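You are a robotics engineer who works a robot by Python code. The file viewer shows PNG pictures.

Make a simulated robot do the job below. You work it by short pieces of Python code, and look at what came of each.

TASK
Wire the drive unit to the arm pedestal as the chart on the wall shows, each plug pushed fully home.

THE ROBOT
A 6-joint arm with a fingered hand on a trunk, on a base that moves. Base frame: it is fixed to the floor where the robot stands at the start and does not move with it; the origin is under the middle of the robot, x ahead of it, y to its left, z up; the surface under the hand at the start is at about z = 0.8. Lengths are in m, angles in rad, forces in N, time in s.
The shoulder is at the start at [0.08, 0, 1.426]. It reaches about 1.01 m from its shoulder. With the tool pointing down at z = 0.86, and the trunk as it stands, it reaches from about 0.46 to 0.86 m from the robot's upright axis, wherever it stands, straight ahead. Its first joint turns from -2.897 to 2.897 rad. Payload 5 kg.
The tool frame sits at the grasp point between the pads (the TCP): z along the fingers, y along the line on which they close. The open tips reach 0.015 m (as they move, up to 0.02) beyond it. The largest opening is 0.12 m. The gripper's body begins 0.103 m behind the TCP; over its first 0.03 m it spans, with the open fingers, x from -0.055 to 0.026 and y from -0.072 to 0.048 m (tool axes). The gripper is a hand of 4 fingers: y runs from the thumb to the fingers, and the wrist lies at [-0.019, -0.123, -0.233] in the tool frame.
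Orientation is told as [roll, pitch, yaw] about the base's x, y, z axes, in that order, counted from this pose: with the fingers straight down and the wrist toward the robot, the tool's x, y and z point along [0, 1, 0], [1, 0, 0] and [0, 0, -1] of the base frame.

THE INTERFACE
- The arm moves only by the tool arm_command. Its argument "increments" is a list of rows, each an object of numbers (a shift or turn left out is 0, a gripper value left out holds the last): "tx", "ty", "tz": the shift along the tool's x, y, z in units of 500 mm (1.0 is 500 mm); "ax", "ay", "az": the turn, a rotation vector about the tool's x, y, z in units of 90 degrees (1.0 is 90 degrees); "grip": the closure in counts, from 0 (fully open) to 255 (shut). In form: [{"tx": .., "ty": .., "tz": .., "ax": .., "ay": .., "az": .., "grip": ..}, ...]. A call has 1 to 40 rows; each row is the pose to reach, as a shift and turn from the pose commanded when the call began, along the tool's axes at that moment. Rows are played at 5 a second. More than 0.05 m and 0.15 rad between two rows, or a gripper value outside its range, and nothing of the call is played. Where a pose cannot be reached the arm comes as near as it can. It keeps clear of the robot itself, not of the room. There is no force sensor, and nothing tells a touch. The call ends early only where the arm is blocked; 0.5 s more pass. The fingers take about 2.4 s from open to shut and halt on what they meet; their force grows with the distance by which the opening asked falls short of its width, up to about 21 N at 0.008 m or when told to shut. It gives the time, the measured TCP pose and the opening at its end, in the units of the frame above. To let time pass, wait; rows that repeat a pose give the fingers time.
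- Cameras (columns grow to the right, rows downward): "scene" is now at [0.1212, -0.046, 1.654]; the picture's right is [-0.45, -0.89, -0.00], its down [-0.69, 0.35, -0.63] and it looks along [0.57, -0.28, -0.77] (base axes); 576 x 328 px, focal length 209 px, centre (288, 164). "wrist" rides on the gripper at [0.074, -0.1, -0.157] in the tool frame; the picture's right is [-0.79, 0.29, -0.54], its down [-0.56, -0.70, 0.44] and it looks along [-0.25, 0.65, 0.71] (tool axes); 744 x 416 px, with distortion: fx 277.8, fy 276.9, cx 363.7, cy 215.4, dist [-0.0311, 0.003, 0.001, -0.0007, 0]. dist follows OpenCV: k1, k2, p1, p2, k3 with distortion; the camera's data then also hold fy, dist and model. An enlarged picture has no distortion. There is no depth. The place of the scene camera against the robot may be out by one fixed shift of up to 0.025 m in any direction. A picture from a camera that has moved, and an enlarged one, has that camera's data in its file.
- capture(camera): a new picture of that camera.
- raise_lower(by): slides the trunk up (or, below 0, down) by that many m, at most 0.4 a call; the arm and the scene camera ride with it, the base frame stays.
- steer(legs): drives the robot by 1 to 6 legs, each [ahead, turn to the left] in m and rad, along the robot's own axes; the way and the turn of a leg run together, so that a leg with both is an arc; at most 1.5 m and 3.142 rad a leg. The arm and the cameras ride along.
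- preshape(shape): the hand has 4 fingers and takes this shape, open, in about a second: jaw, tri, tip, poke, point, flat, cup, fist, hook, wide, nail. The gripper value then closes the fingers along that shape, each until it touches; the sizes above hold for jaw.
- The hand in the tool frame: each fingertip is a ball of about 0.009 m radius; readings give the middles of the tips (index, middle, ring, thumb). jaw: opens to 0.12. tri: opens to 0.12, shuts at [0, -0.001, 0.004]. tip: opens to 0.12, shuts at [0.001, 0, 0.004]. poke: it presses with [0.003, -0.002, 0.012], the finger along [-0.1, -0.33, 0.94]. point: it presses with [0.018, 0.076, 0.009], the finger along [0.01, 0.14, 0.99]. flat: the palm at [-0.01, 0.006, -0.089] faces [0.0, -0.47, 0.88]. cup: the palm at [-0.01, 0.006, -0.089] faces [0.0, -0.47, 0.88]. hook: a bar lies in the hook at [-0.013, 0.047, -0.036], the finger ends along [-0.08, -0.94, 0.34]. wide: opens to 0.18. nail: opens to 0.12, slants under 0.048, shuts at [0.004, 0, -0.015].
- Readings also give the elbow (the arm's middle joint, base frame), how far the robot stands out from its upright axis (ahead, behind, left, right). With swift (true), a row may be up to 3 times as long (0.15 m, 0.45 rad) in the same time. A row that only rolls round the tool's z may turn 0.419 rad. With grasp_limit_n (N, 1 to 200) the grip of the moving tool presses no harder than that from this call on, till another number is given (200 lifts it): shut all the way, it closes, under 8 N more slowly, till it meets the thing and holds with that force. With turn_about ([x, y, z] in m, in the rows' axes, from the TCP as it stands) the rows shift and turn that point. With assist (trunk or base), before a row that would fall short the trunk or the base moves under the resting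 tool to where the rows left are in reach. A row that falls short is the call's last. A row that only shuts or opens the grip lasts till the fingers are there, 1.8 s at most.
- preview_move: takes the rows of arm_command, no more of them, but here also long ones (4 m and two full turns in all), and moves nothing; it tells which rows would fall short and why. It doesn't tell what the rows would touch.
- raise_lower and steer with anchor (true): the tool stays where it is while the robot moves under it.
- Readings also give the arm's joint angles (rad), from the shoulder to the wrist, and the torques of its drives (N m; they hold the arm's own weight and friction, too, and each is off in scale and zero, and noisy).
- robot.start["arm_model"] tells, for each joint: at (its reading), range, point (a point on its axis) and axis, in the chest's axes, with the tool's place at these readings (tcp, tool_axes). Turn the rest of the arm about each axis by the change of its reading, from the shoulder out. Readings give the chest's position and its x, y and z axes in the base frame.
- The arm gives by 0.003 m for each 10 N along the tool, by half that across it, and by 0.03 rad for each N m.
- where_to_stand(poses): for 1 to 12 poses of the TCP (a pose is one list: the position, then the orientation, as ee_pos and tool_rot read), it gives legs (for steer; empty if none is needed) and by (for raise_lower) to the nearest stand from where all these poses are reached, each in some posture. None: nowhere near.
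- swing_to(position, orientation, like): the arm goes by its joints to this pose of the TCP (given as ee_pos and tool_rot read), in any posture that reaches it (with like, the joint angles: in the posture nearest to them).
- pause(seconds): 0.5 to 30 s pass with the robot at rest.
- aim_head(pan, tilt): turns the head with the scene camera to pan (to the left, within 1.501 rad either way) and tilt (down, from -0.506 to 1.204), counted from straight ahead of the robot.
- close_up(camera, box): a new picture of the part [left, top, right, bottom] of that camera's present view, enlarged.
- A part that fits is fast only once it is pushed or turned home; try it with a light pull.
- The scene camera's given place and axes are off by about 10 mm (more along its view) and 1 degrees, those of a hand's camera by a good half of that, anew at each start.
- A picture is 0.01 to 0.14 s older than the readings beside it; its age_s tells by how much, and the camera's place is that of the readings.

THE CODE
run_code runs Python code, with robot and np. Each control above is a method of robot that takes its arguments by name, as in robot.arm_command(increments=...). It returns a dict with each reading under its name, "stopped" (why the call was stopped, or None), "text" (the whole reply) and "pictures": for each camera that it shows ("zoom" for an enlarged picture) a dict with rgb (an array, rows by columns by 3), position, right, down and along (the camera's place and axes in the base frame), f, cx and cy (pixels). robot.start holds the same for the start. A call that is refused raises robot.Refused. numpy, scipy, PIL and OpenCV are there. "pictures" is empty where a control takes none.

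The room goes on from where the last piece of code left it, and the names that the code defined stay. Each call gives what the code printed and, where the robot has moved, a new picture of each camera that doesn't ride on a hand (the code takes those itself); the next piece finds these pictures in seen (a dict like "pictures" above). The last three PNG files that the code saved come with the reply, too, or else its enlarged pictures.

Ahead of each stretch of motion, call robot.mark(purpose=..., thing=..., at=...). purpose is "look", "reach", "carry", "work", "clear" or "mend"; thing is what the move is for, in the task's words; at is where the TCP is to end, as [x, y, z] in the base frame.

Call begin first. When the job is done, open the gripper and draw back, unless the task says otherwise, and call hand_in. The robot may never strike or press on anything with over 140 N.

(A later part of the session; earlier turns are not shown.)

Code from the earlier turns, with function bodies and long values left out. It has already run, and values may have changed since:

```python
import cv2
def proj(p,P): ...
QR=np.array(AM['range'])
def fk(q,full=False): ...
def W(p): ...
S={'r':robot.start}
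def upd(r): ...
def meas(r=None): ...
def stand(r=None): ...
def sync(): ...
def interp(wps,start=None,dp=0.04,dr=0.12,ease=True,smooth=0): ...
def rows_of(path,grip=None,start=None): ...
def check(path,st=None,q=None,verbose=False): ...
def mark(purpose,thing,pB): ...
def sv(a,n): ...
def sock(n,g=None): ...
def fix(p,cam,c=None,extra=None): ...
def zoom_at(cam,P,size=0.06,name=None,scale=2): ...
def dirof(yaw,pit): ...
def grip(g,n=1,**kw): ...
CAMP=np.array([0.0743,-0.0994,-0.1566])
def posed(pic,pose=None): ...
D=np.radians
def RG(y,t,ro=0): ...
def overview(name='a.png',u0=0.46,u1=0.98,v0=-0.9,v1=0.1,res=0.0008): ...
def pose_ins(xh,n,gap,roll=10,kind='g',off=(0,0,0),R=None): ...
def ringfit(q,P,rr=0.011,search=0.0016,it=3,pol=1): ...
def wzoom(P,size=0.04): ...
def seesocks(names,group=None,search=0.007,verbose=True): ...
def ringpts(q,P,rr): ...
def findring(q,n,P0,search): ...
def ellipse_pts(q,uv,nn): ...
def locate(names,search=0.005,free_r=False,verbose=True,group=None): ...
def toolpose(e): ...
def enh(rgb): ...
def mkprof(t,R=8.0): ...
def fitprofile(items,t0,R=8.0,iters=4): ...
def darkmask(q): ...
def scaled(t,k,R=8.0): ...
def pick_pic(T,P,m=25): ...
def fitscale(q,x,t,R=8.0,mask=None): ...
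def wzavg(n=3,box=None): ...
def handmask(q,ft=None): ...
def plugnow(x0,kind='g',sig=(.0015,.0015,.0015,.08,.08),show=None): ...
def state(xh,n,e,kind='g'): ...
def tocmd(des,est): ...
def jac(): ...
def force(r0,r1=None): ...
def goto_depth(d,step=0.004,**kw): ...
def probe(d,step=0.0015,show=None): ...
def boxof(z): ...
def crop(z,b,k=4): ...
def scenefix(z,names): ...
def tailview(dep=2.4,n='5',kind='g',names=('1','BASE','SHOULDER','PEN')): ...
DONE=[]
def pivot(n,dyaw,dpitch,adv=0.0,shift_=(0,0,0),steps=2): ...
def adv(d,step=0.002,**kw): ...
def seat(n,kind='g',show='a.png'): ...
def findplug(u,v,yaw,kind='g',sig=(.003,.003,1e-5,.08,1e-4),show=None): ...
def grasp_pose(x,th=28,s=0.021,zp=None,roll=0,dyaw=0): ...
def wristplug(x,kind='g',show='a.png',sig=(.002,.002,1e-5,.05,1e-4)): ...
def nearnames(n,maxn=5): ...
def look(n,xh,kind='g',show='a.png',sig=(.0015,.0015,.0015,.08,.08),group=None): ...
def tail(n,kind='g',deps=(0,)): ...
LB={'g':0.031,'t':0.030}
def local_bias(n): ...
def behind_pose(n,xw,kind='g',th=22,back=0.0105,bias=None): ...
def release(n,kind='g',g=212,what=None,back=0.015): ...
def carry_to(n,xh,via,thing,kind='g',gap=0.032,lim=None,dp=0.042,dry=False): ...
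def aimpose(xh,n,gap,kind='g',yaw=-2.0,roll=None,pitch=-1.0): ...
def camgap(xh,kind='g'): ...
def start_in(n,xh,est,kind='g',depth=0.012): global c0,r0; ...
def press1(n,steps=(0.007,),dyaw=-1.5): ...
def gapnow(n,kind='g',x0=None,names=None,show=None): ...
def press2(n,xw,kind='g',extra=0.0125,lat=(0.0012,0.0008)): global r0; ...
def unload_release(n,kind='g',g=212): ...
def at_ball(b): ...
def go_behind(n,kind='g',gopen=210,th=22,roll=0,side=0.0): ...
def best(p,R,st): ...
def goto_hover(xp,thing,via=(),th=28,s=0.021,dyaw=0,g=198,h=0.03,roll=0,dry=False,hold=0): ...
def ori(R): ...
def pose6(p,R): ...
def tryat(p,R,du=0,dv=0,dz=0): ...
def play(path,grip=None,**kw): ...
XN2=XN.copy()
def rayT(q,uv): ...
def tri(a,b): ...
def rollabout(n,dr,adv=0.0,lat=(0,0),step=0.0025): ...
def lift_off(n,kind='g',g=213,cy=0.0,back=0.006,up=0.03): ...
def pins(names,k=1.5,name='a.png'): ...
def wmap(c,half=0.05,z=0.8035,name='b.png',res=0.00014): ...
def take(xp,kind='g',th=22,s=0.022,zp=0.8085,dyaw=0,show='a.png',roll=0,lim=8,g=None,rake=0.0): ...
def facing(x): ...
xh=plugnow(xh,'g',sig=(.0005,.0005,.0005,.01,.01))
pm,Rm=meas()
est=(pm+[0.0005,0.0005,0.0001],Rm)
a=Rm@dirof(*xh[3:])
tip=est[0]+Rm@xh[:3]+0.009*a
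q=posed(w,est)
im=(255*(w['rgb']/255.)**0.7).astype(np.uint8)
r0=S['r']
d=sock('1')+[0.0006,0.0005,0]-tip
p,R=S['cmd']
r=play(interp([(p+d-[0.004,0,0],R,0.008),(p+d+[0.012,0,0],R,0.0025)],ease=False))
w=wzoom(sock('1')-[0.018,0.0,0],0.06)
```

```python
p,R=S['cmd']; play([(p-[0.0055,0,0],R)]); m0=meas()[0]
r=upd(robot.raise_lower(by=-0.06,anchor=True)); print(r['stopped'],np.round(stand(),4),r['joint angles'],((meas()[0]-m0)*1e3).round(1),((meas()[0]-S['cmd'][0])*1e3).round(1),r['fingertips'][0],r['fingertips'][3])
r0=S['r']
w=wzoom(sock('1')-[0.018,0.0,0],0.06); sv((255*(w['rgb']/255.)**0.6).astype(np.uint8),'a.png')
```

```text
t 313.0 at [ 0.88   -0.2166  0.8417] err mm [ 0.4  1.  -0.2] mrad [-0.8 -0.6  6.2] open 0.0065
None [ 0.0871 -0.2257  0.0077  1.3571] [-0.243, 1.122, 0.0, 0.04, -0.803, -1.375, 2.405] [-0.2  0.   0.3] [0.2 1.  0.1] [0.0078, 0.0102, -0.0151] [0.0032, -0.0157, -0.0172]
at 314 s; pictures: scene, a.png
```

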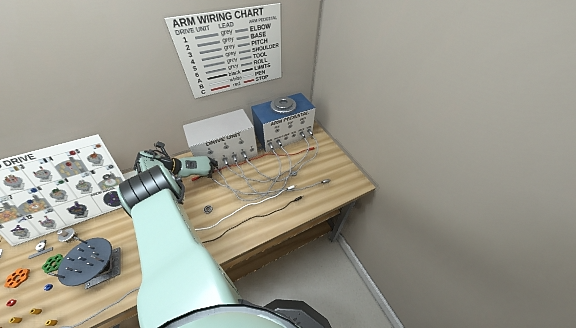

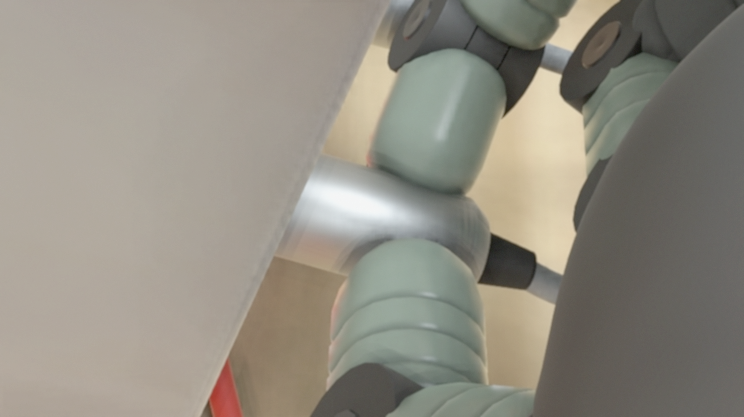

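```python
print(S['r']['text'])
q=np.array(S['r']['joint angles'])
am=robot.start['arm_model']; print(am)
p,R=S['cmd']
for d in (-0.02,-0.01,-0.003,0.003,0.006,0.009,0.012):
    print(d,robot.preview_move(increments=rows_of([(p+[d,0,0],R)]))['text'].split('\n')[0][:250])
```

```text
t: 314.1
ee_pos: [0.778, -0.4643, 0.842]
tool_rot: [0.317, -0.089, -2.104]
opening: 0.0065
shape: nail
fingertips: [[0.0078, 0.0102, -0.0151], [-0.0111, -0.0011, -0.0705], [-0.0333, -0.0051, -0.0782], [0.0032, -0.0157, -0.0172]]
joint angles: [-0.243, 1.122, 0.0, 0.04, -0.803, -1.375, 2.405]
joint torques: [0.62, 30.55, 0.31, 9.16, -1.92, -0.09, 0.12]
elbow: [0.4763, -0.2835, 1.2163]
out of reach, approached as far as the arm can: row 1
trunk travel left (down, up): [-0.634, 0.206]
robot x, y, heading: [0.0195, -0.2466, -0.293]
stands out: [0.859, 0.296, 0.338, 0.338]
chest position: [0.0173, -0.2413, 1.3571]
chest axes: [[0.9585, -0.285, 0.0003], [0.285, 0.9585, -0.0002], [-0.0002, 0.0002, 1.0]]
head pan, tilt: [-0.464, 0.883]
{'at': [0.99815, 0.9615, 0.0, 1.50884, 0.59132, -2.00765, -0.61558], 'range': [[-2.86234, 2.86234], [-1.15192, 2.16421], [0.0, 0.0], [0.03491, 2.56563], [-2.86234, 2.86234], [-2.00713, 2.00713], [-3.00197, 3.00197]], 'point': [[0.0799, 0.0003, 0.1051], [0.0799, 0.0003, 0.0001], [0.1342, -0.0839, -0.0698], [0.2728, -0.299, -0.2011], [0.3259, -0.3813, -0.14], [0.4037, -0.502, 0.0411], [0.4458, -0.5021, -0.0149]], 'axis': [[0.0001, -0.0002, -1.0], [-0.8405, -0.5419, 0.0], [0.0, 0.0, 0.0], [-0.8405, -0.5419, 0.0], [0.3369, -0.5225, 0.7833], [-0.4612, -0.8168, -0.3466], [0.6013, -0.0004, -0.7991]], 'slides': [False, False, False, False, False, False, False], 'tcp': [0.5265, -0.4828, -0.192], 'tool_axes': [[-0.0003, 1.0, -0.0008], [1.0, 0.0003, -0.0007], [-0.0007, -0.0008,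 -1.0]]}
-0.02 would fall short: row 1 (row 1: joint 3 at its end (1 is at the shoulder); short by 0.019 m and 0.0 rad; another posture of the arm reaches the last pose; with assist the robot looks for a place from which the rows are in reach)
-0.01 would fall short: row 1 (row 1: joint 3 at its end (1 is at the shoulder); short by 0.009 m and 0.0 rad; another posture of the arm reaches the last pose; with assist the robot looks for a place from which the rows are in reach)
-0.003 every row is in reach
0.003 every row is in reach
0.006 every row is in reach
0.009 would fall short: row 1 (row 1: the arm is stretched; short by 0.006 m and 0.0 rad; the last pose is in reach with the trunk moved by -0.05 m; with assist the robot looks for a place from which the rows are in reach)
0.012 would fall short: row 1 (row 1: the arm is stretched; short by 0.009 m and 0.0 rad; the last pose is in reach with the trunk moved by -0.05 m; with assist the robot looks for a place from which the rows are in reach)
at 314 s; pictures: scene
```

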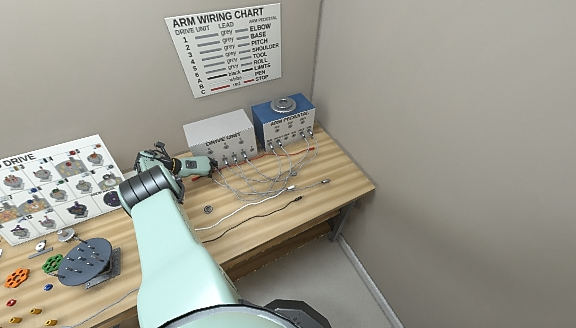

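```python
for q3 in (0.035,0.1,0.15,0.2,0.25,0.3,0.4,0.5):
    qq=q.copy(); qq[3]=q3; _,_,pts,_=fk(qq,True); print(q3,round(np.linalg.norm(pts[4]-pts[1])*1e3,1),end=' | ')
print()
for x in (0.002,0.003,0.004,0.005,0.006,0.007):
    out=[]
    for rep_ in (1,2,3):
        for mid in ((),(0.002,),):
            seq=[x]*rep_+list(mid)+[0.0,-0.004,-0.01]
            t=robot.preview_move(increments=rows_of([(p+[d,0,0],R) for d in seq]))['text']; out.append('ok' if t.startswith('every') else t[18:30])
    print(x,out)
```

```text
0.035 748.3 | 0.1 750.0 | 0.15 750.7 | 0.2 751.1 | 0.25 750.9 | 0.3 750.3 | 0.4 747.6 | 0.5 743.1 | 
0.002 ['row 4 (row 4', 'row 5 (row 5', 'row 5 (row 5', 'row 6 (row 6', 'row 6 (row 6', 'row 7 (row 7']
0.003 ['ok', 'ok', 'ok', 'ok', 'ok', 'ok']
0.004 ['ok', 'ok', 'ok', 'ok', 'ok', 'ok']
0.005 ['ok', 'ok', 'ok', 'ok', 'ok', 'ok']
0.006 ['ok', 'ok', 'ok', 'ok', 'ok', 'ok']
0.007 ['row 1 (row 1', 'row 1 (row 1', 'row 1, 2 (ro', 'row 1, 2 (ro', 'row 1, 2, 3 ', 'row 1, 2, 3 ']
at 314 s; pictures: scene
```

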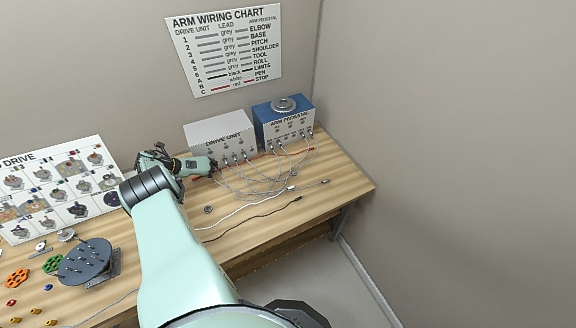

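```python
mark('mend',S['what'],p)
r=play([(p+[d,0,0],R) for d in (0.002,0.004,0.004,0.002,0.0)]); print(r['joint angles'],r['text'].split('\n')[9],force(r0).round(1))
```

```text
t 315.5 at [ 0.88   -0.2164  0.8425] err mm [0.4 1.2 0.6] mrad [-1.   2.5  5.9] open 0.0064
[-0.243, 0.96, 0.0, 0.403, -0.784, -1.515, 2.26] joints allow a turn about the tool's z of: [0.0, -3.665] [ 1.9 -1.8 -0.5]
at 316 s; pictures: scene
```

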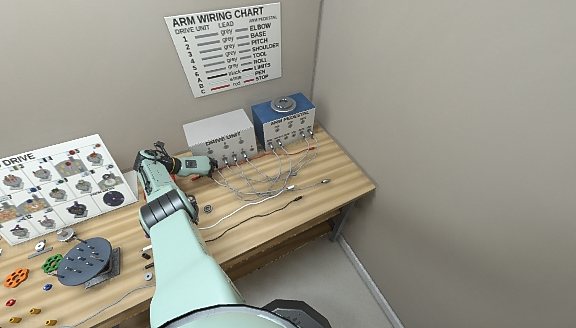

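```python
m0=meas()[0]
r=upd(robot.raise_lower(by=-0.06,anchor=True)); print(r['stopped'],np.round(stand(),4),r['joint angles'],((meas()[0]-m0)*1e3).round(1),((meas()[0]-S['cmd'][0])*1e3).round(1),r['fingertips'][0],r['fingertips'][3])
r0=S['r']
w=wzoom(sock('1')-[0.018,0.0,0],0.06); sv((255*(w['rgb']/255.)**0.6).astype(np.uint8),'a.png')
xh=plugnow(xh,'g',sig=(.001,.001,.001,.03,.03)); pm,Rm=meas(); a=Rm@dirof(*xh[3:]); print('face-socket',((pm+[0.0005,0.0005,0]+Rm@xh[:3]-sock('1'))*1e3).round(1),np.degrees(a[1:]).round(1))
```

```text
None [ 0.086  -0.2247  0.0077  1.2954] [-0.243, 0.881, 0.0, 0.744, -0.791, -1.702, 2.073] [ 0.4  1.1 -0.7] [ 0.8  2.3 -0.1] [0.007, 0.0107, -0.0142] [0.0044, -0.0158, -0.0162]
face [23.9 -4.3 -3.8] yaw,tilt [-8.9 15.5] pinch s 20.7 off [-1.4  1.3  5.8]
  n 96 inl 0.98 sc 0.43 tips [0.007, 0.0107, -0.0142] [0.0044, -0.0158, -0.0162]
face-socket [-3.   0.1 -1.1] [-4.9  1.5]
at 317 s; pictures: scene, a.png
```

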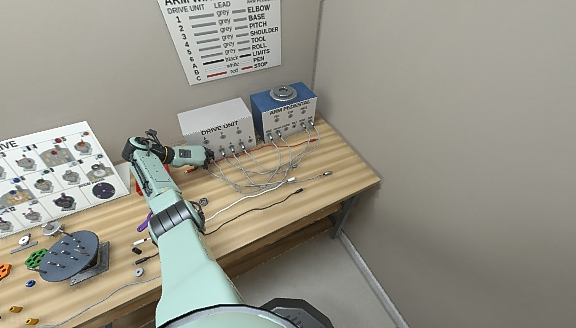

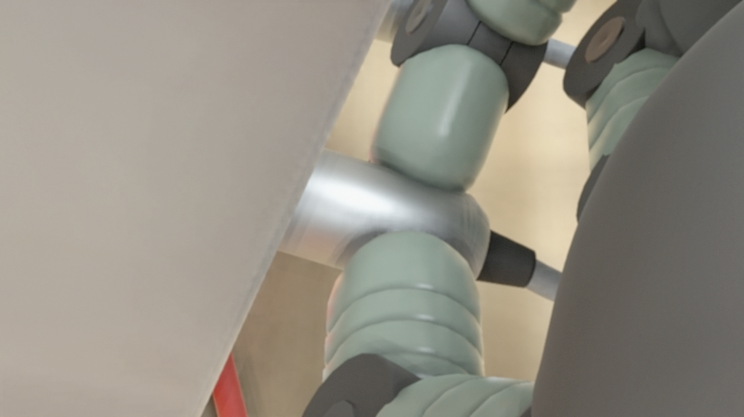

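```python
mark('work',S['what'],S['cmd'][0]+[0.006,0,0])
rollabout('1',0,0.008,lat=(-0.0018,0.0))
rollabout('1',0,0.004)
w=wzoom(sock('1')-[0.018,0.0,0],0.06); sv((255*(w['rgb']/255.)**0.6).astype(np.uint8),'a.png')
```

```text
t 318.1 at [ 0.8833 -0.2166  0.8422] err mm [-4.3  2.8  0.3] mrad [-3.   3.   7.9] open 0.006
F [10.6 -2.9 -1.4] hand 8.4 [0.007, 0.0107, -0.0142] [0.0044, -0.0158, -0.0162]
t 319.0 at [ 0.8898 -0.2175  0.8428] err mm [-1.8  1.9  0.9] mrad [-6.4  1.8 -0.9] open 0.0061
F [ 7.8 -0.4 -3.7] hand 14.9 [0.007, 0.0107, -0.0142] [-0.0008, -0.0146, -0.0168]
at 319 s; pictures: scene, a.png
```

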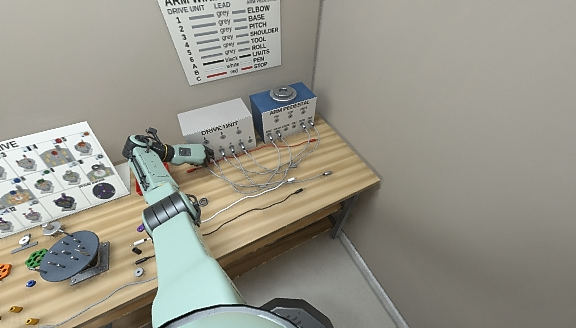

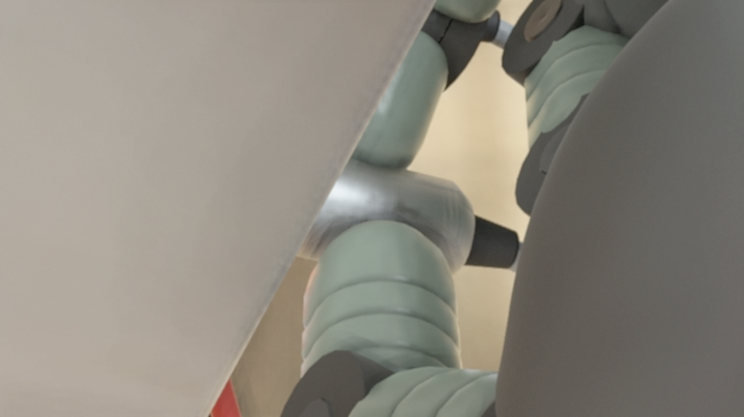

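```python
def lift_off(n,kind='g',g=213,cy=0.0,up=0.03,camu=0.899,Rend=None):
    p,R=S['cmd']; unload=meas()[0][0]-S['bias'][0]-p[0]; p1=p+[min(0,unload)-0.001,0,0.0005]
    Re=R if Rend is None else Rend; pe=p1+[0,-cy,up]; pe[0]=camu-S['bias'][0]-(Re@CAMP)[0]
    mark('clear','plug in '+n,pe)
    play([(p1,R)]+[(p1+[0,-cy*k/4,0.0003*k],R) for k in (0,1,2,3,4,4)],grip=[None]+[g]*6)
    p2=S['cmd'][0]
    play(interp([(p2+[0,0,0.014],R,0.007),(pe,Re,0.016)],ease=False))
lift_off('1',cy=-0.002,Rend=RG(0,19,-3))
pins(['1','2','3','4','5'])
```

```text
t 321.7 at [ 0.8889 -0.217   0.8433] err mm [ 2.4  0.4 -0.3] mrad [-2.   2.8 -3.1] open 0.0205
t 323.3 at [ 0.879  -0.2168  0.8716] err mm [ 1.5  0.6 -0.8] mrad [-2.6 -3.4  1.7] open 0.0208
cam [ 0.8975 -0.108   1.0382]
at 323 s; pictures: scene, a.png
```

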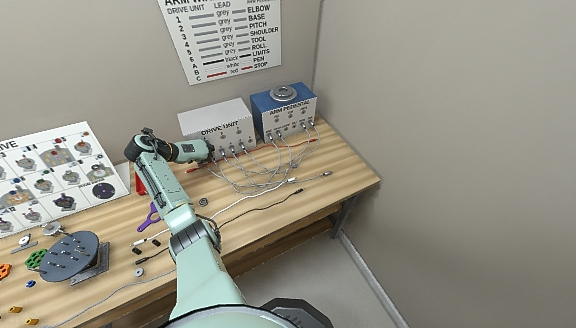

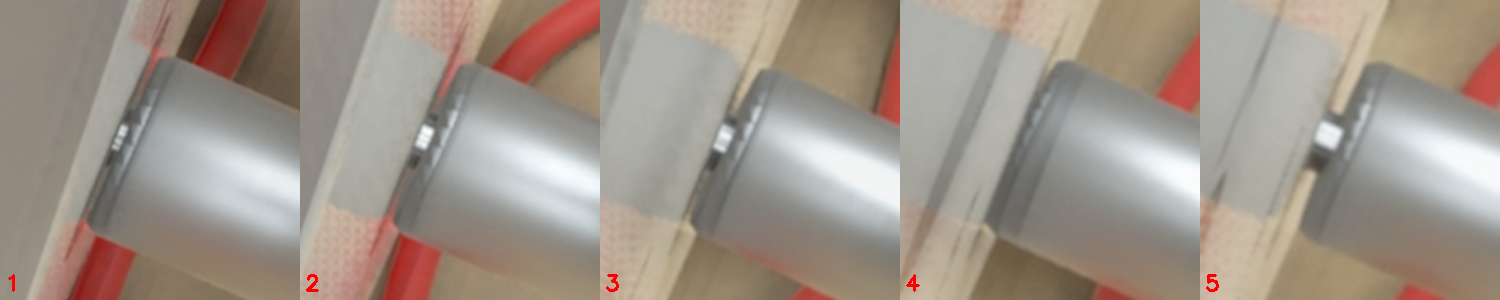

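```python
DONE.append('1')
p,R=meas(); ft=np.array(S['r']['fingertips']); print(ft)
zw=robot.close_up(camera='wrist',box=[340,165,470,265])['pictures']['zoom']; qw_=posed(zw,(p,R))
b=qw_['rgb'].copy(); b=(255*(b/255.)**0.5).astype(np.uint8); b=cv2.resize(b,None,fx=2,fy=2,interpolation=cv2.INTER_CUBIC)
for t in ft:
    uv=proj(qw_,W(p+R@t)); cv2.drawMarker(b,(int(uv[0]*2+.5),int(uv[1]*2+.5)),(255,0,0),cv2.MARKER_CROSS,9,1)
sv(b,'a.png'); print(b.shape,qw_['f'])
sv(cv2.resize(zoom_at('scene',p+R@np.array([-0.01,0.02,-0.03]),0.05)['rgb'],None,fx=2,fy=2,interpolation=cv2.INTER_CUBIC),'b.png')
```

```text
[[ 0.0037  0.0206 -0.0155]
 [-0.0107 -0.005  -0.0561]
 [-0.0333 -0.0084 -0.0646]
 [ 0.0017 -0.0194 -0.0159]]
(834, 1488, 3) 1147.1
at 323 s; pictures: a.png, b.png
```

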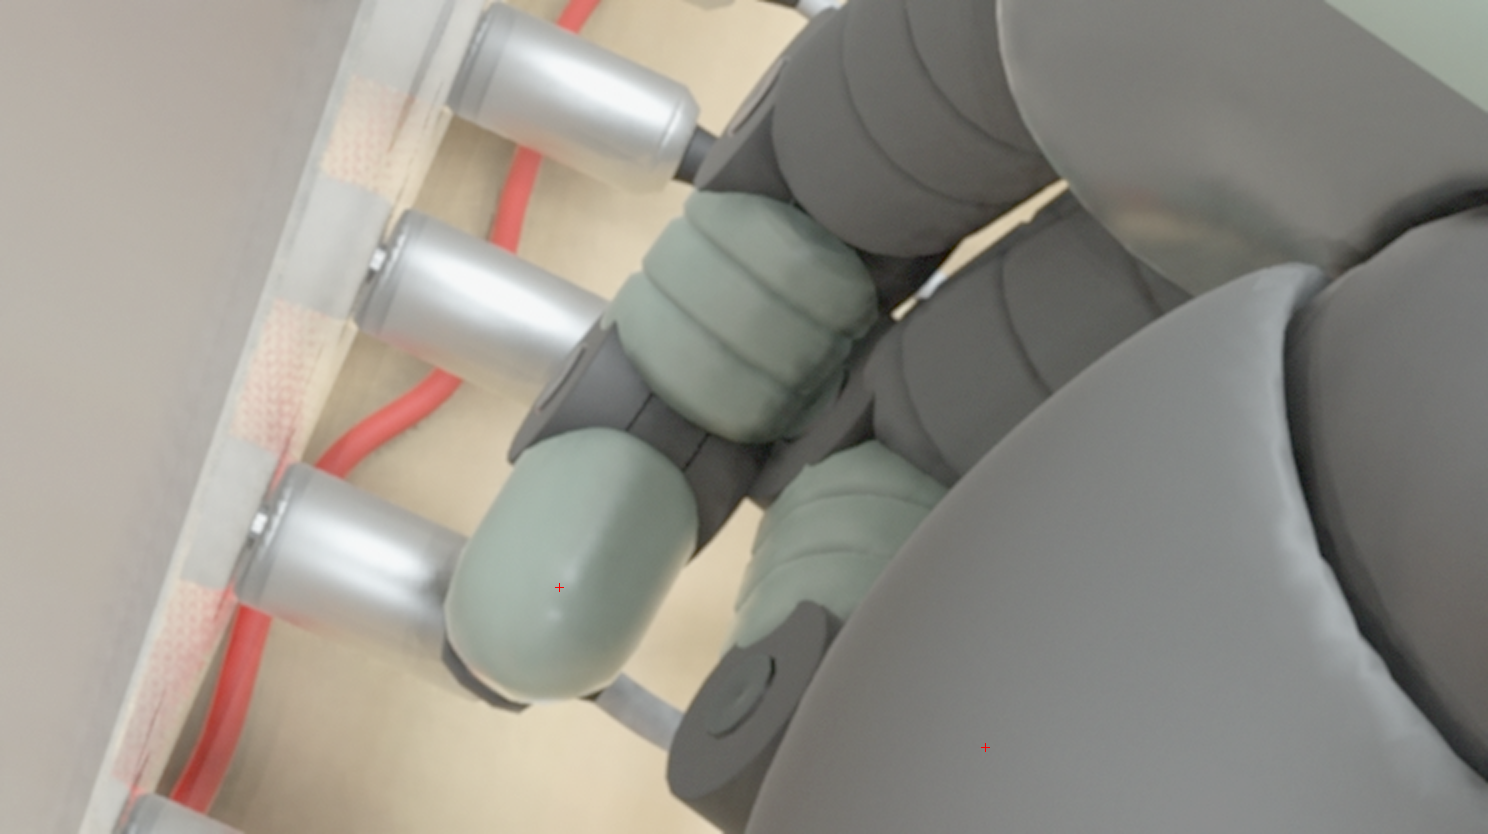

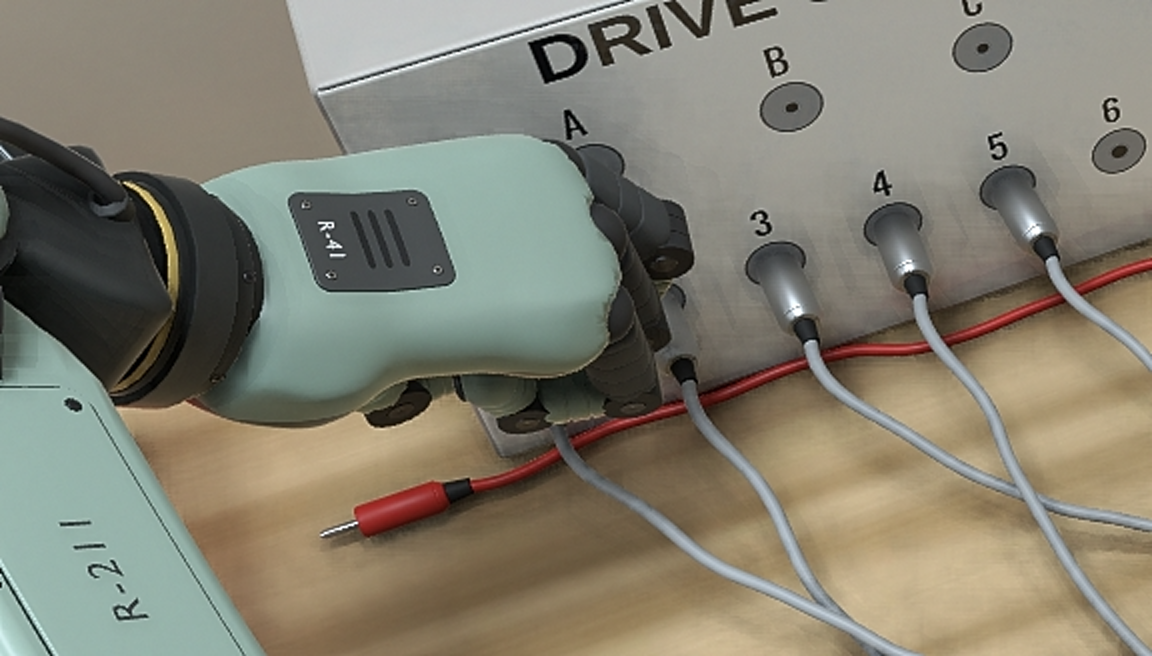

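```python
zs=zoom_at('scene',p+R@np.array([-0.01,0.02,-0.03]),0.05); qs_=fix(zs,'scene')
pip,res=tri(rayT(qw_,(862/2,172/2)),rayT(qs_,(668/2,238/2))); print('index PIP',pip.round(4),res)
pf,res=tri(rayT(qw_,(757/2,98/2)),rayT(qs_,(667/2,215/2))); print('front',pf.round(4),res)
o,d=rayT(qw_,(668/2,452/2)); sp=np.linalg.norm(pip-o)
for s in sp+np.array([0,0.004,0.008,0.012]):
    x=o+s*d; print('DIP',x.round(4),((x-ft[0])*1e3).round(1),'L',round(np.linalg.norm(x-ft[0])*1e3,1),'mid',round(np.linalg.norm(x-pip)*1e3,1))
o,d=rayT(qw_,(738/2,695/2))
for s in np.arange(0.16,0.2,0.01):
    x=o+s*d; print('middle DIP disc',x.round(4),'L',round(np.linalg.norm(x-[0.009,0,0]-ft[1])*1e3,1))
zw2=robot.close_up(camera='wrist',box=[320,225,444,330])['pictures']['zoom']; qw2=posed(zw2,(p,R))
b=(255*(qw2['rgb']/255.)**0.5).astype(np.uint8); sv(b,'a.png')
```

```text
index PIP [ 0.002   0.0584 -0.0431] [np.float64(0.0010411828721335475), np.float64(0.0010411828721335833)]
front [ 0.0124  0.061  -0.04  ] [np.float64(0.0005460549477028289), np.float64(0.0005460549477028081)]
DIP [-0.0006  0.0381 -0.0197] [-4.3 17.5 -4.2] L 18.4 mid 31.2
DIP [-0.002   0.0408 -0.0171] [-5.7 20.2 -1.6] L 21.0 mid 31.7
DIP [-0.0034  0.0435 -0.0145] [-7.1 22.9  1. ] L 24.0 mid 32.7
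DIP [-0.0048  0.0462 -0.0119] [-8.5 25.6  3.6] L 27.2 mid 34.2
middle DIP disc [ 0.0045 -0.0073 -0.0483] L 10.2
middle DIP disc [ 0.0002 -0.0012 -0.0416] L 15.1
middle DIP disc [-0.0041  0.0049 -0.035 ] L 23.4
middle DIP disc [-0.0084  0.0109 -0.0283] L 32.8
middle DIP disc [-0.0127  0.017  -0.0216] L 42.4
at 323 s; pictures: a.png
```

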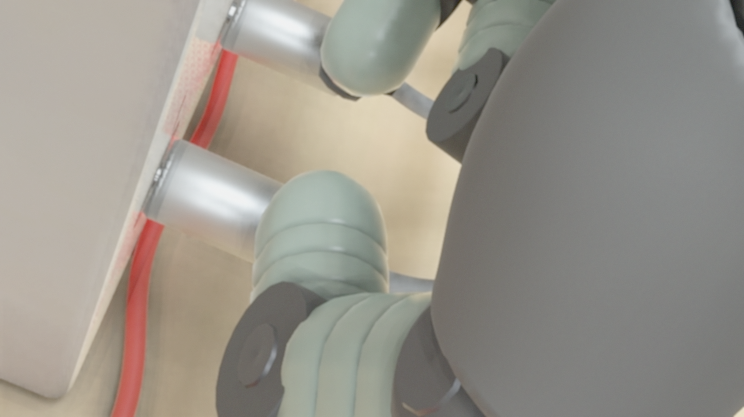

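```python
im=overview('a.png',v1=0.15)
```

```text
at 323 s; pictures: a.png
```

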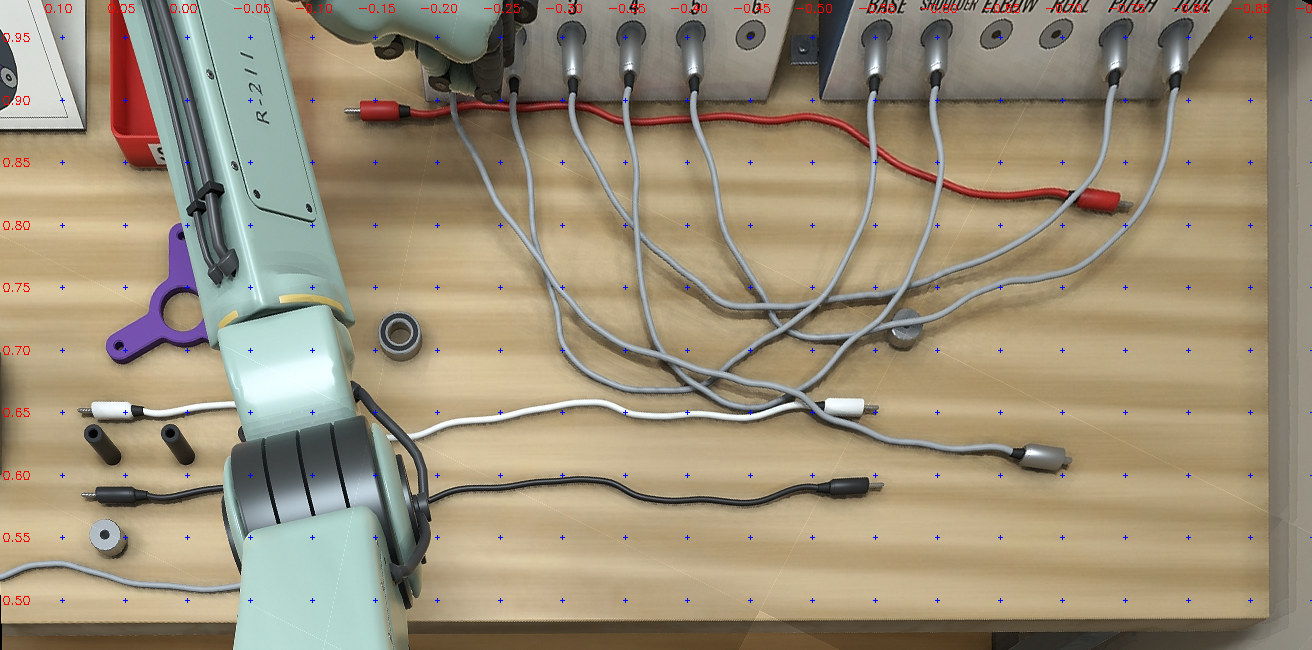

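```python
xb=findplug(0.6125,-0.698,-100)
xp=xb+np.array([0.003,-0.0015,0,0,0])
def q3m(p,R,du=0,dv=0,dz=0):
    st=stand(); st[0]+=du; st[1]+=dv; st[3]+=dz
    b=best(p,R,st)
    if not b: return 'x'
    b=[k for k in b if k[1][2]>0.21]; qq=b[0][1]
    return 'm%.2f/e%.2f'%(b[0][0],qq[2])
pg,Rg=grasp_pose(xp,21,0.022,0.8085); ROLL=18
pe=aimpose(XN2,'ELBOW',-0.022); ROLL=7; pr=aimpose(XN2,'ROLL',-0.022)
for du in (0,0.03,0.05,0.07):
    for dz in (0,0.03,0.06):
        print(du,dz,q3m(pg,Rg,du,0,dz),q3m(pg+[0,0,0.05],Rg,du,0,dz),q3m(*pe,du,0,dz),q3m(*pr,du,0,dz))
print('g0R')
p0,R0_=grasp_pose(np.array([0.521,-0.129,0.809,D(-90),0]),21,0.022,0.8085)
for du in (0.05,0,-0.04,-0.08):
    print(du,[ (dz,q3m(p0,R0_,du,0,dz),q3m(p0+[0,0,0.03],R0_,du,0,dz)) for dz in (0.15,0.2,0.26)])
```

```text
plug [ 0.6122 -0.6972] yaw -98.1 inl 0.99 sc 1.09
0 0 x m-0.01/e0.62 x x
0 0.03 x m0.10/e0.44 x x
0 0.06 x x x x
0.03 0 m0.04/e0.68 m-0.09/e0.86 m0.61/e0.64 m0.52/e0.55
0.03 0.03 m0.15/e0.50 m-0.02/e0.76 m0.47/e0.50 m0.29/e0.32
0.03 0.06 x m0.07/e0.63 x x
0.05 0 m-0.01/e0.83 m-0.13/e0.98 m0.69/e0.81 m0.72/e0.75
0.05 0.03 m0.08/e0.71 m-0.06/e0.90 m0.69/e0.72 m0.61/e0.64
0.05 0.06 m0.19/e0.52 m0.02/e0.79 m0.56/e0.60 m0.44/e0.47
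0.07 0 m-0.04/e0.95 m-0.15/e1.08 m0.62/e0.95 m0.77/e0.90
0.07 0.03 m0.03/e0.85 m-0.09/e1.01 m0.70/e0.87 m0.78/e0.81
0.07 0.06 m0.12/e0.71 m-0.02/e0.92 m0.74/e0.78 m0.66/e0.70
g0R
0.05 [(0.15, 'm-0.23/e1.25', 'm-0.32/e1.36'), (0.2, 'm-0.06/e1.04', 'm-0.16/e1.17'), (0.26, 'm0.20/e0.67', 'm0.06/e0.88')]
0 [(0.15, 'm-0.16/e1.05', 'm-0.26/e1.17'), (0.2, 'm0.03/e0.80', 'm-0.09/e0.96'), (0.26, 'x', 'm0.19/e0.55')]
-0.04 [(0.15, 'm-0.08/e0.84', 'm-0.19/e0.98'), (0.2, 'm0.19/e0.44', 'm0.01/e0.72'), (0.26, 'x', 'x')]
-0.08 [(0.15, 'm0.08/e0.50', 'm-0.08/e0.73'), (0.2, 'x', 'x'), (0.26, 'x', 'x')]
at 323 s; pictures: 1463_zoom.png
```

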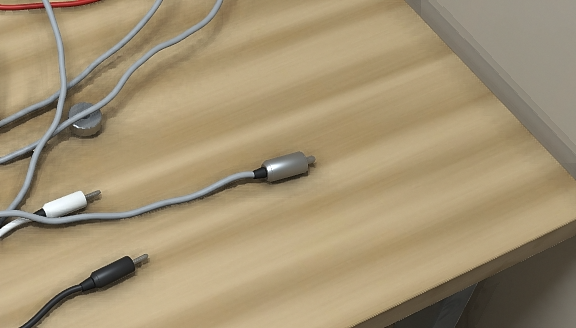

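```python
for du,dz in ((0.06,0.07),(0.07,0.08),(0.08,0.09),(0.08,0.11),(0.09,0.12)):
    for dy,ro,th in ((0,0,21),(5,4,22)):
        pg,Rg=grasp_pose(xp,th,0.022,0.8085,ro,dy)
        print(du,dz,dy,ro,q3m(pg,Rg,du,0,dz),q3m(pg+[0,0,0.05],Rg,du,0,dz),q3m(*pe,du,0,dz),q3m(*pr,du,0,dz))
print('g0R')
p0,R0_=grasp_pose(np.array([0.521,-0.129,0.809,D(-90),0]),22,0.022,0.8085,4,5)
for du in (0.08,0.06,0.04):
    print(du,[ (dz,q3m(p0,R0_,du,0,dz),q3m(p0+[0,0,0.03],R0_,du,0,dz)) for dz in (0.23,0.26)])
print(S['r']['trunk travel left (down, up)'])
```

```text
0.06 0.07 0 0 m0.19/e0.56 m0.03/e0.82 m0.62/e0.65 m0.51/e0.54
0.06 0.07 5 4 m0.18/e0.84 m0.05/e1.02 m0.62/e0.65 m0.51/e0.54
0.07 0.08 0 0 m0.20/e0.59 m0.03/e0.85 m0.66/e0.70 m0.56/e0.60
0.07 0.08 5 4 m0.19/e0.86 m0.06/e1.04 m0.66/e0.70 m0.56/e0.60
0.08 0.09 0 0 m0.21/e0.61 m0.04/e0.87 m0.70/e0.74 m0.61/e0.65
0.08 0.09 5 4 m0.21/e0.87 m0.07/e1.06 m0.70/e0.74 m0.61/e0.65
0.08 0.11 0 0 m0.29/e0.43 m0.10/e0.78 m0.61/e0.64 m0.48/e0.52
0.08 0.11 5 4 m0.27/e0.78 m0.12/e0.99 m0.61/e0.64 m0.48/e0.52
0.09 0.12 0 0 m0.30/e0.46 m0.11/e0.80 m0.64/e0.68 m0.53/e0.56
0.09 0.12 5 4 m0.28/e0.79 m0.14/e1.00 m0.64/e0.68 m0.53/e0.56
g0R
0.08 [(0.23, 'm0.03/e1.10', 'm-0.07/e1.24'), (0.26, 'm0.14/e0.95', 'm0.03/e1.10')]
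0.06 [(0.23, 'm0.05/e1.03', 'm-0.06/e1.17'), (0.26, 'm0.17/e0.86', 'm0.05/e1.03')]
0.04 [(0.23, 'm0.08/e0.95', 'm-0.03/e1.10'), (0.26, 'm0.21/e0.76', 'm0.08/e0.95')]
[-0.574, 0.266]
at 323 s; pictures: none, as the robot has not moved
```

```python
pg,Rg=grasp_pose(xp,22,0.022,0.8085,3,4)
mark('reach','right plug of the lead in socket 1',pg)
r=upd(robot.raise_lower(by=0.09)); sync(); print(r['stopped'],np.round(stand(),4),S['cmd'][0])
p,R=S['cmd']
path=interp([(p+[-0.06,-0.03,0.0],RG(-5,20,0)),(np.array([0.585,-0.60,0.90]),RG(-62,22,3))],dp=0.042,dr=0.135,smooth=2); check(path); play(path,grip=198)
r=upd(robot.steer(legs=[[0.075,0.0]])); sync(); print(r['stopped'],np.round(stand(),4),S['cmd'][0])
ok=goto_hover(xp,'right plug of the lead in socket 1',via=[],th=22,s=0.022,g=None,roll=3,dyaw=4)
if ok: xp=wristplug(xp,sig=(.003,.003,1e-5,.03,1e-4))
```

```text
None [ 0.0874 -0.2268  0.0077  1.3859] [ 0.88151727 -0.21684436  0.9623    ]
rows 14 min margin 0.05 max joint step 0.11 end q [ 0.46  0.39  1.56 -0.75 -1.95  2.05]
t 328.1 at [ 0.5827 -0.5992  0.9014] err mm [-2.3  0.8  1.4] mrad [4.6 4.  2.9] open 0.0267
None [ 0.1636 -0.2255  0.0077  1.3856] [ 0.65882017 -0.59832351  0.8997    ]
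rows 9 min margin 0.04 max joint step 0.14 end q [ 0.64  0.65  0.81 -0.6  -1.8   2.68]
t 331.4 at [ 0.6145 -0.6804  0.8248] err mm [-2.6  0.2  1.8] mrad [-0.8  3.4 -3.8] open 0.0267
wrist plug [ 0.6178 -0.6987] yaw -97.8 moved [2.6 0. ] inl 0.91 sc 0.93
at 331 s; pictures: scene, a.png
```

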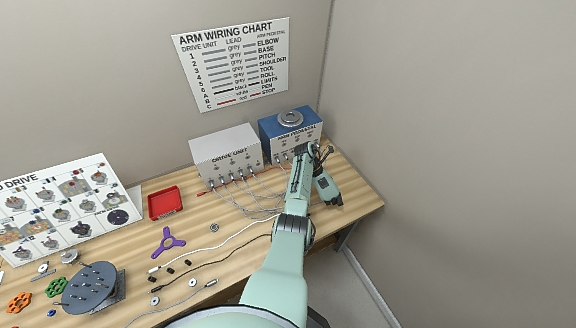

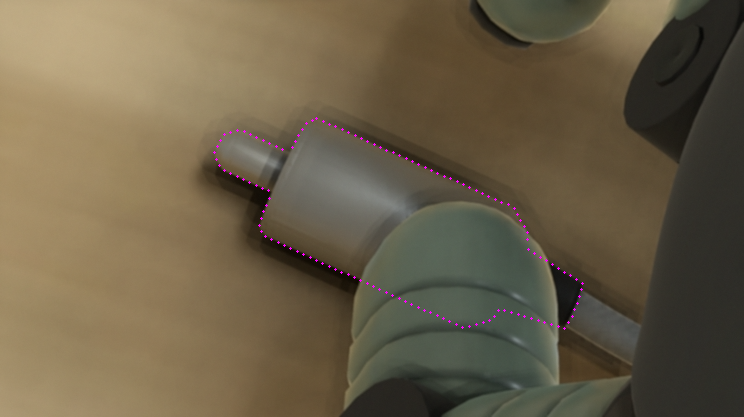

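```python
xh=take(xp,'g',th=22,roll=3,dyaw=3,zp=0.8075)
```

```text
t 332.7 at [ 0.6173 -0.68    0.7945] err mm [-2.2  0.5  3. ] mrad [-2.7  3.6 -2. ] open 0.0273
  tips [0.0037, 0.0218, -0.0148] [0.0019, -0.023, -0.0174] F [ 1.4  0.6 -2.3]
t 334.0 open 0.0134 [0.0054, 0.0137, -0.0163] [0.0035, -0.017, -0.0169] None
  F [ 0.8 -0.  -1.8]
face [23.2 -0.9 -5.4] yaw,tilt [ 2.2 22.3] pinch s 21.6 off [-1.2 -0.1  3. ]
  n 200 inl 0.96 sc 0.99 tips [0.0054, 0.0137, -0.0163] [0.0035, -0.017, -0.0169]
at 334 s; pictures: scene, a.png
```

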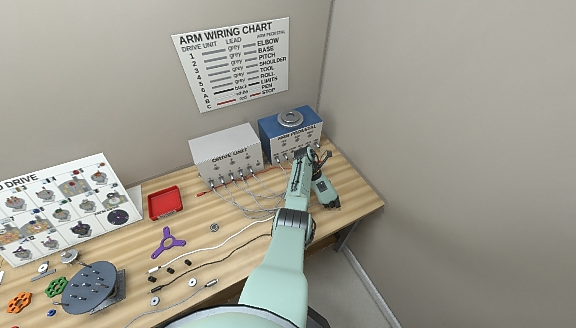

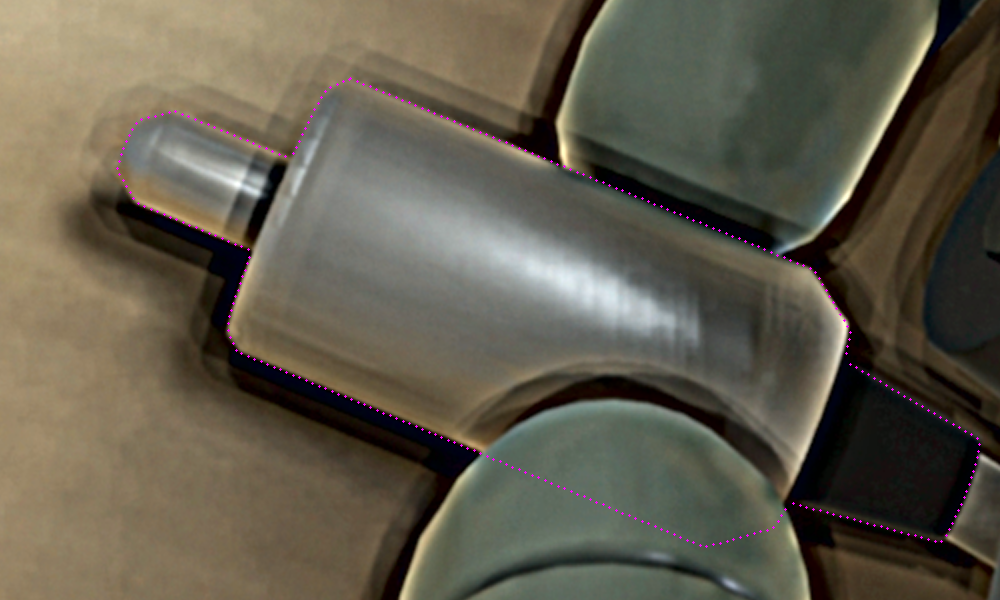

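```python
ROLL=18
p,R=S['cmd']
via=[(p+[0,0.002,0.016],R,0.008),(np.array([0.635,-0.65,0.885]),RG(-68,21,6)),(np.array([0.70,-0.615,0.98]),RG(-32,20,12)),(np.array([0.79,-0.62,0.95]),RG(-6,19,16))]
ok=carry_to('ELBOW',XN2,via,'grey lead plug to ELBOW','g',gap=0.03,lim=12)
if ok:
    grip(255,grasp_limit_n=200)
    xh,est=look('ELBOW',XN2,sig=(.002,.002,.002,.08,.12)); print(facing(xh))
```

```text
rows 22 min margin 0.10 max joint step 0.31 end q [ 0.55  0.82  0.72 -0.19 -1.14  1.26]
t 338.7 at [ 0.8444 -0.6227  0.8433] err mm [-2.1 -0.3  1.4] mrad [-2.1 -0.9 -0.2] open 0.0078
t 339.3 open 0.0067 [0.0051, 0.0119, -0.0144] [0.0026, -0.0151, -0.0158] None
  rings [('ELBOW', 60, 0.3), ('ROLL', 60, 0.41), ('STOP', 60, 0.26), ('PEN', 60, 0.32)] corr [ 0.   0.4 -0.4 -1.   1.1 -2.8] r 11.016 b 0.09
face [23.4 -2.3 -3.3] yaw,tilt [-1.5 18.8] pinch s 22.3 off [-1.6 -0.1  4.6]
  n 170 inl 0.96 sc 0.93 tips [0.0051, 0.0119, -0.0144] [0.0026, -0.0151, -0.0158]
tip-socket [-32.8   0.    0.8] dir deg [-1.   0.2] p-cmd [-1.5  0.9  1.5] rot [-2.6 -2.4 -1. ]
0.006048578174394176
at 339 s; pictures: scene, a.png
```

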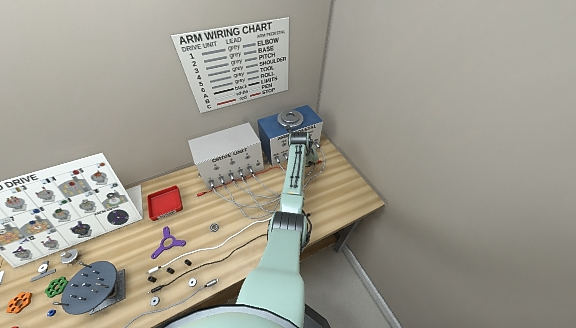

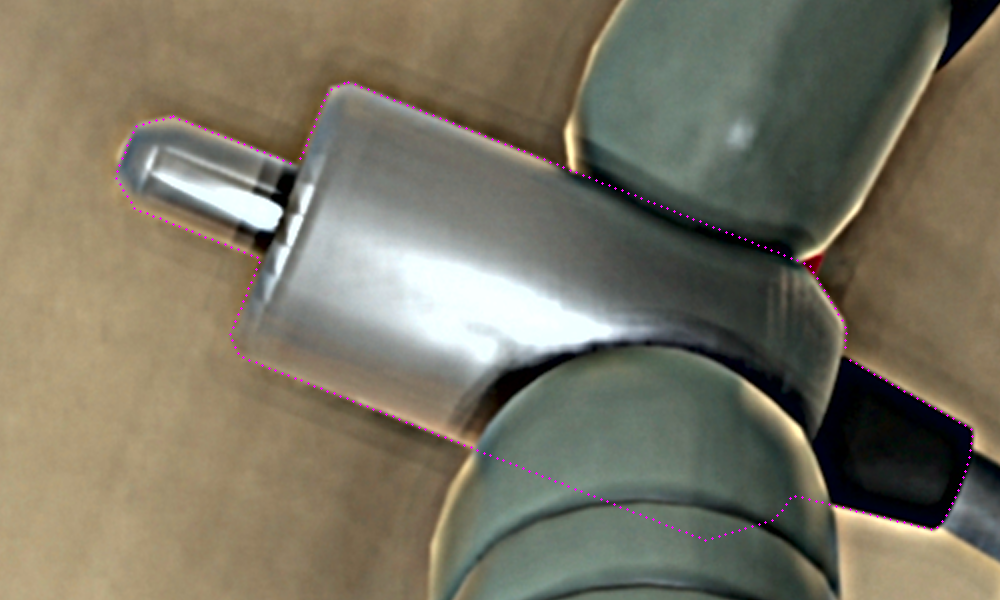

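```python
S['what']='grey lead plug into ELBOW'
pe_,Re_=aimpose(xh,'ELBOW',-0.012); print('cam at end',(pe_+Re_@CAMP).round(3))
xh=start_in('ELBOW',xh,est,'g',depth=0.012)
F=force(r0); hand=(meas()[0][0]-S['u0'])*1e3
if hand>5.0 and F[0]<13: press1('ELBOW',steps=(0.004,),dyaw=-1)
sv(enh(wzoom(sock('ELBOW')-[0.02,0,0],0.06)['rgb']),'a.png')
```

```text
cam at end [ 0.917 -0.581  1.037]
t 340.5 at [ 0.8673 -0.6226  0.8422] err mm [-0.9 -0.7  0.4] mrad [-4.1 -1.6  0.7] open 0.0062
  rings [('ELBOW', 60, 0.26), ('ROLL', 57, 0.3), ('STOP', 60, 0.2), ('PEN', 60, 0.23)] corr [ 0.5 -0.2  0.3 -0.6 -0.5 -1.4] r 11.003 b 0.17
face [23.5 -2.5 -3.4] yaw,tilt [-1.8 18.3] pinch s 21.8 off [-1.6  0.4  5. ]
  n 180 inl 0.95 sc 0.97 tips [0.0051, 0.0119, -0.0144] [0.0037, -0.0163, -0.016]
tip-socket [-10.8  -0.    0.2] dir deg [-1.7 -0.5] p-cmd [-1.5  0.6  1.5] rot [-3.2 -2.5 -0.3]
t 342.4 at [ 0.8837 -0.6215  0.8417] err mm [-7.3  0.4  0. ] mrad [-4.1 -1.6 -0.3] open 0.0063
F [ 9.6 -0.7  0. ] hand 5.6 [0.0051, 0.0119, -0.0144] [0.0011, -0.0149, -0.0175]
t 343.0 at [ 0.8873 -0.6218  0.8418] err mm [-7.8 -0.3  0.1] mrad [ 0.9 -0.9  0.4] open 0.0062
F [13.5 -1.   0. ] hand 9.2 [0.0051, 0.0119, -0.0144] [-0.0014, -0.0144, -0.0164]
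at 343 s; pictures: scene, a.png
```

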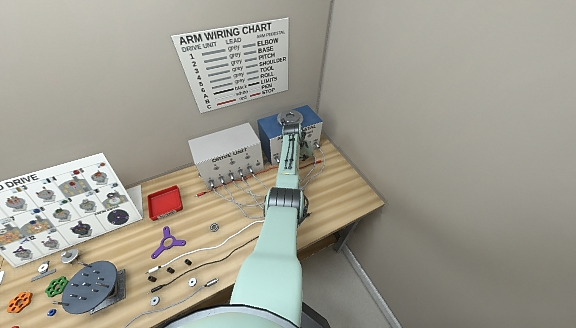

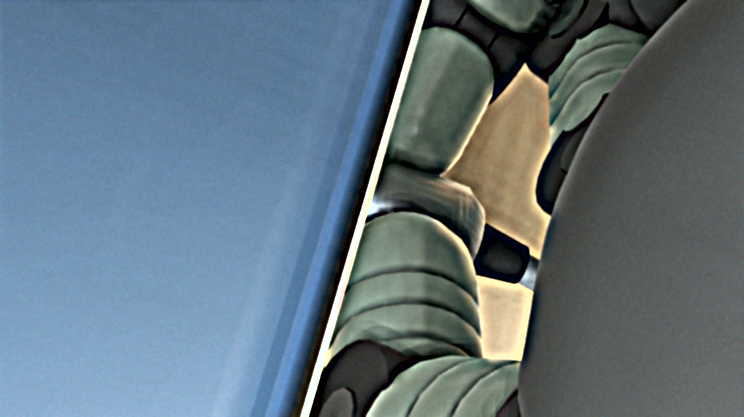

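```python
press1('ELBOW',steps=(0.004,),dyaw=-1)
lift_off('ELBOW',cy=-0.002,Rend=RG(0,19,12))
pins(['BASE','SHOULDER','ELBOW','PITCH','TOOL'])
```

```text
t 343.7 at [ 0.8908 -0.6217  0.8417] err mm [-8.3 -0.5  0. ] mrad [2.2 1.8 1.8] open 0.0067
F [13.8 -1.4  0.1] hand 12.7 [0.0051, 0.0119, -0.0144] [-0.0003, -0.0149, -0.0167]
t 345.9 at [ 0.8896 -0.6204  0.843 ] err mm [-1.7 -1.2 -0.4] mrad [0.1 1.  2.5] open 0.0217
t 347.2 at [ 0.8794 -0.6188  0.8734] err mm [-1.8  0.4  1.2] mrad [ 0.6 -2.3  1. ] open 0.0217
cam [ 0.8981 -0.5575  1.0626]
at 347 s; pictures: scene, a.png
```

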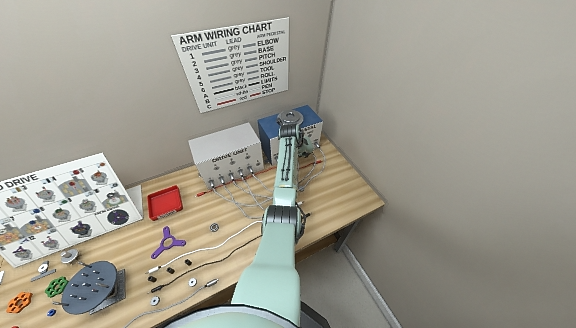

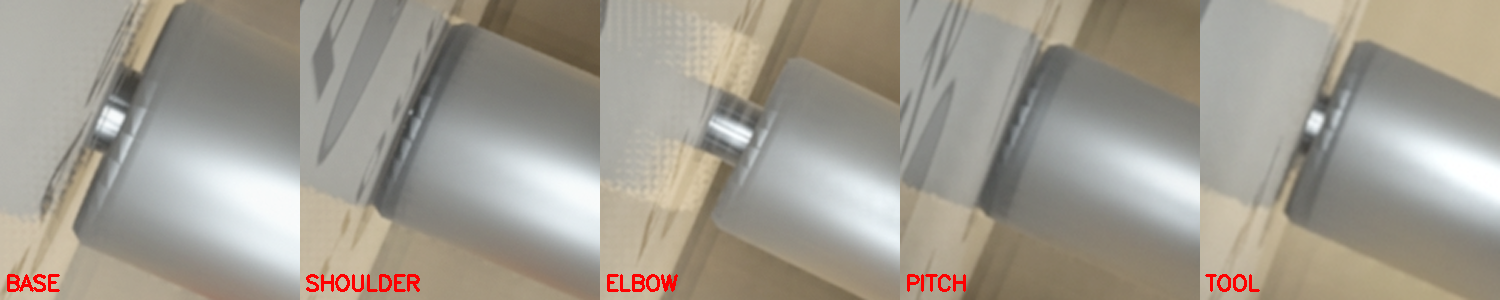

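```python
xw=gapnow('ELBOW','g',x0=np.r_[sock('ELBOW')-[0.0043,0,0],0,0],show='b.png')
def behind_from_above(n,xw,kind='g',th=22,roll=14,g=228):
    Rb=RG(0,th,roll); a=dirof(*xw[3:]); c=xw[:3]-(LB[kind]+0.007)*a
    pb_=c-Rb@np.array([0.0038,-0.0003,-0.0157])-S['bias_now']
    mark('work',S['what'],pb_+[0.007,0,0])
    play(interp([(pb_+[0,0,0.018],Rb,0.012),(pb_,Rb,0.007)],ease=False,dr=0.06),grip=g)
    return gapnow(n,kind,x0=xw,show='a.png')
xw=behind_from_above('ELBOW',xw)
```

```text
face-socket [-3.4  0.5  0.3] yaw,pitch [-2.6  2.6] inl 0.99 s 25.5 off [  1.6  -1.5 -36.7] p-cmd [-2.   1.9  1.4]
t 348.6 at [ 0.8702 -0.6203  0.8371] err mm [-0.7 -0.4  1.9] mrad [-0.3  0.9  2.7] open 0.013
  face-socket [-3.7  0.5  0.3] yaw,pitch [-2.4  3.1] inl 0.95 s 37.2 off [ 0.1  0.6 -1.2] p-cmd [-1.2  0.5  1.6]
at 349 s; pictures: scene, b.png, a.png
```

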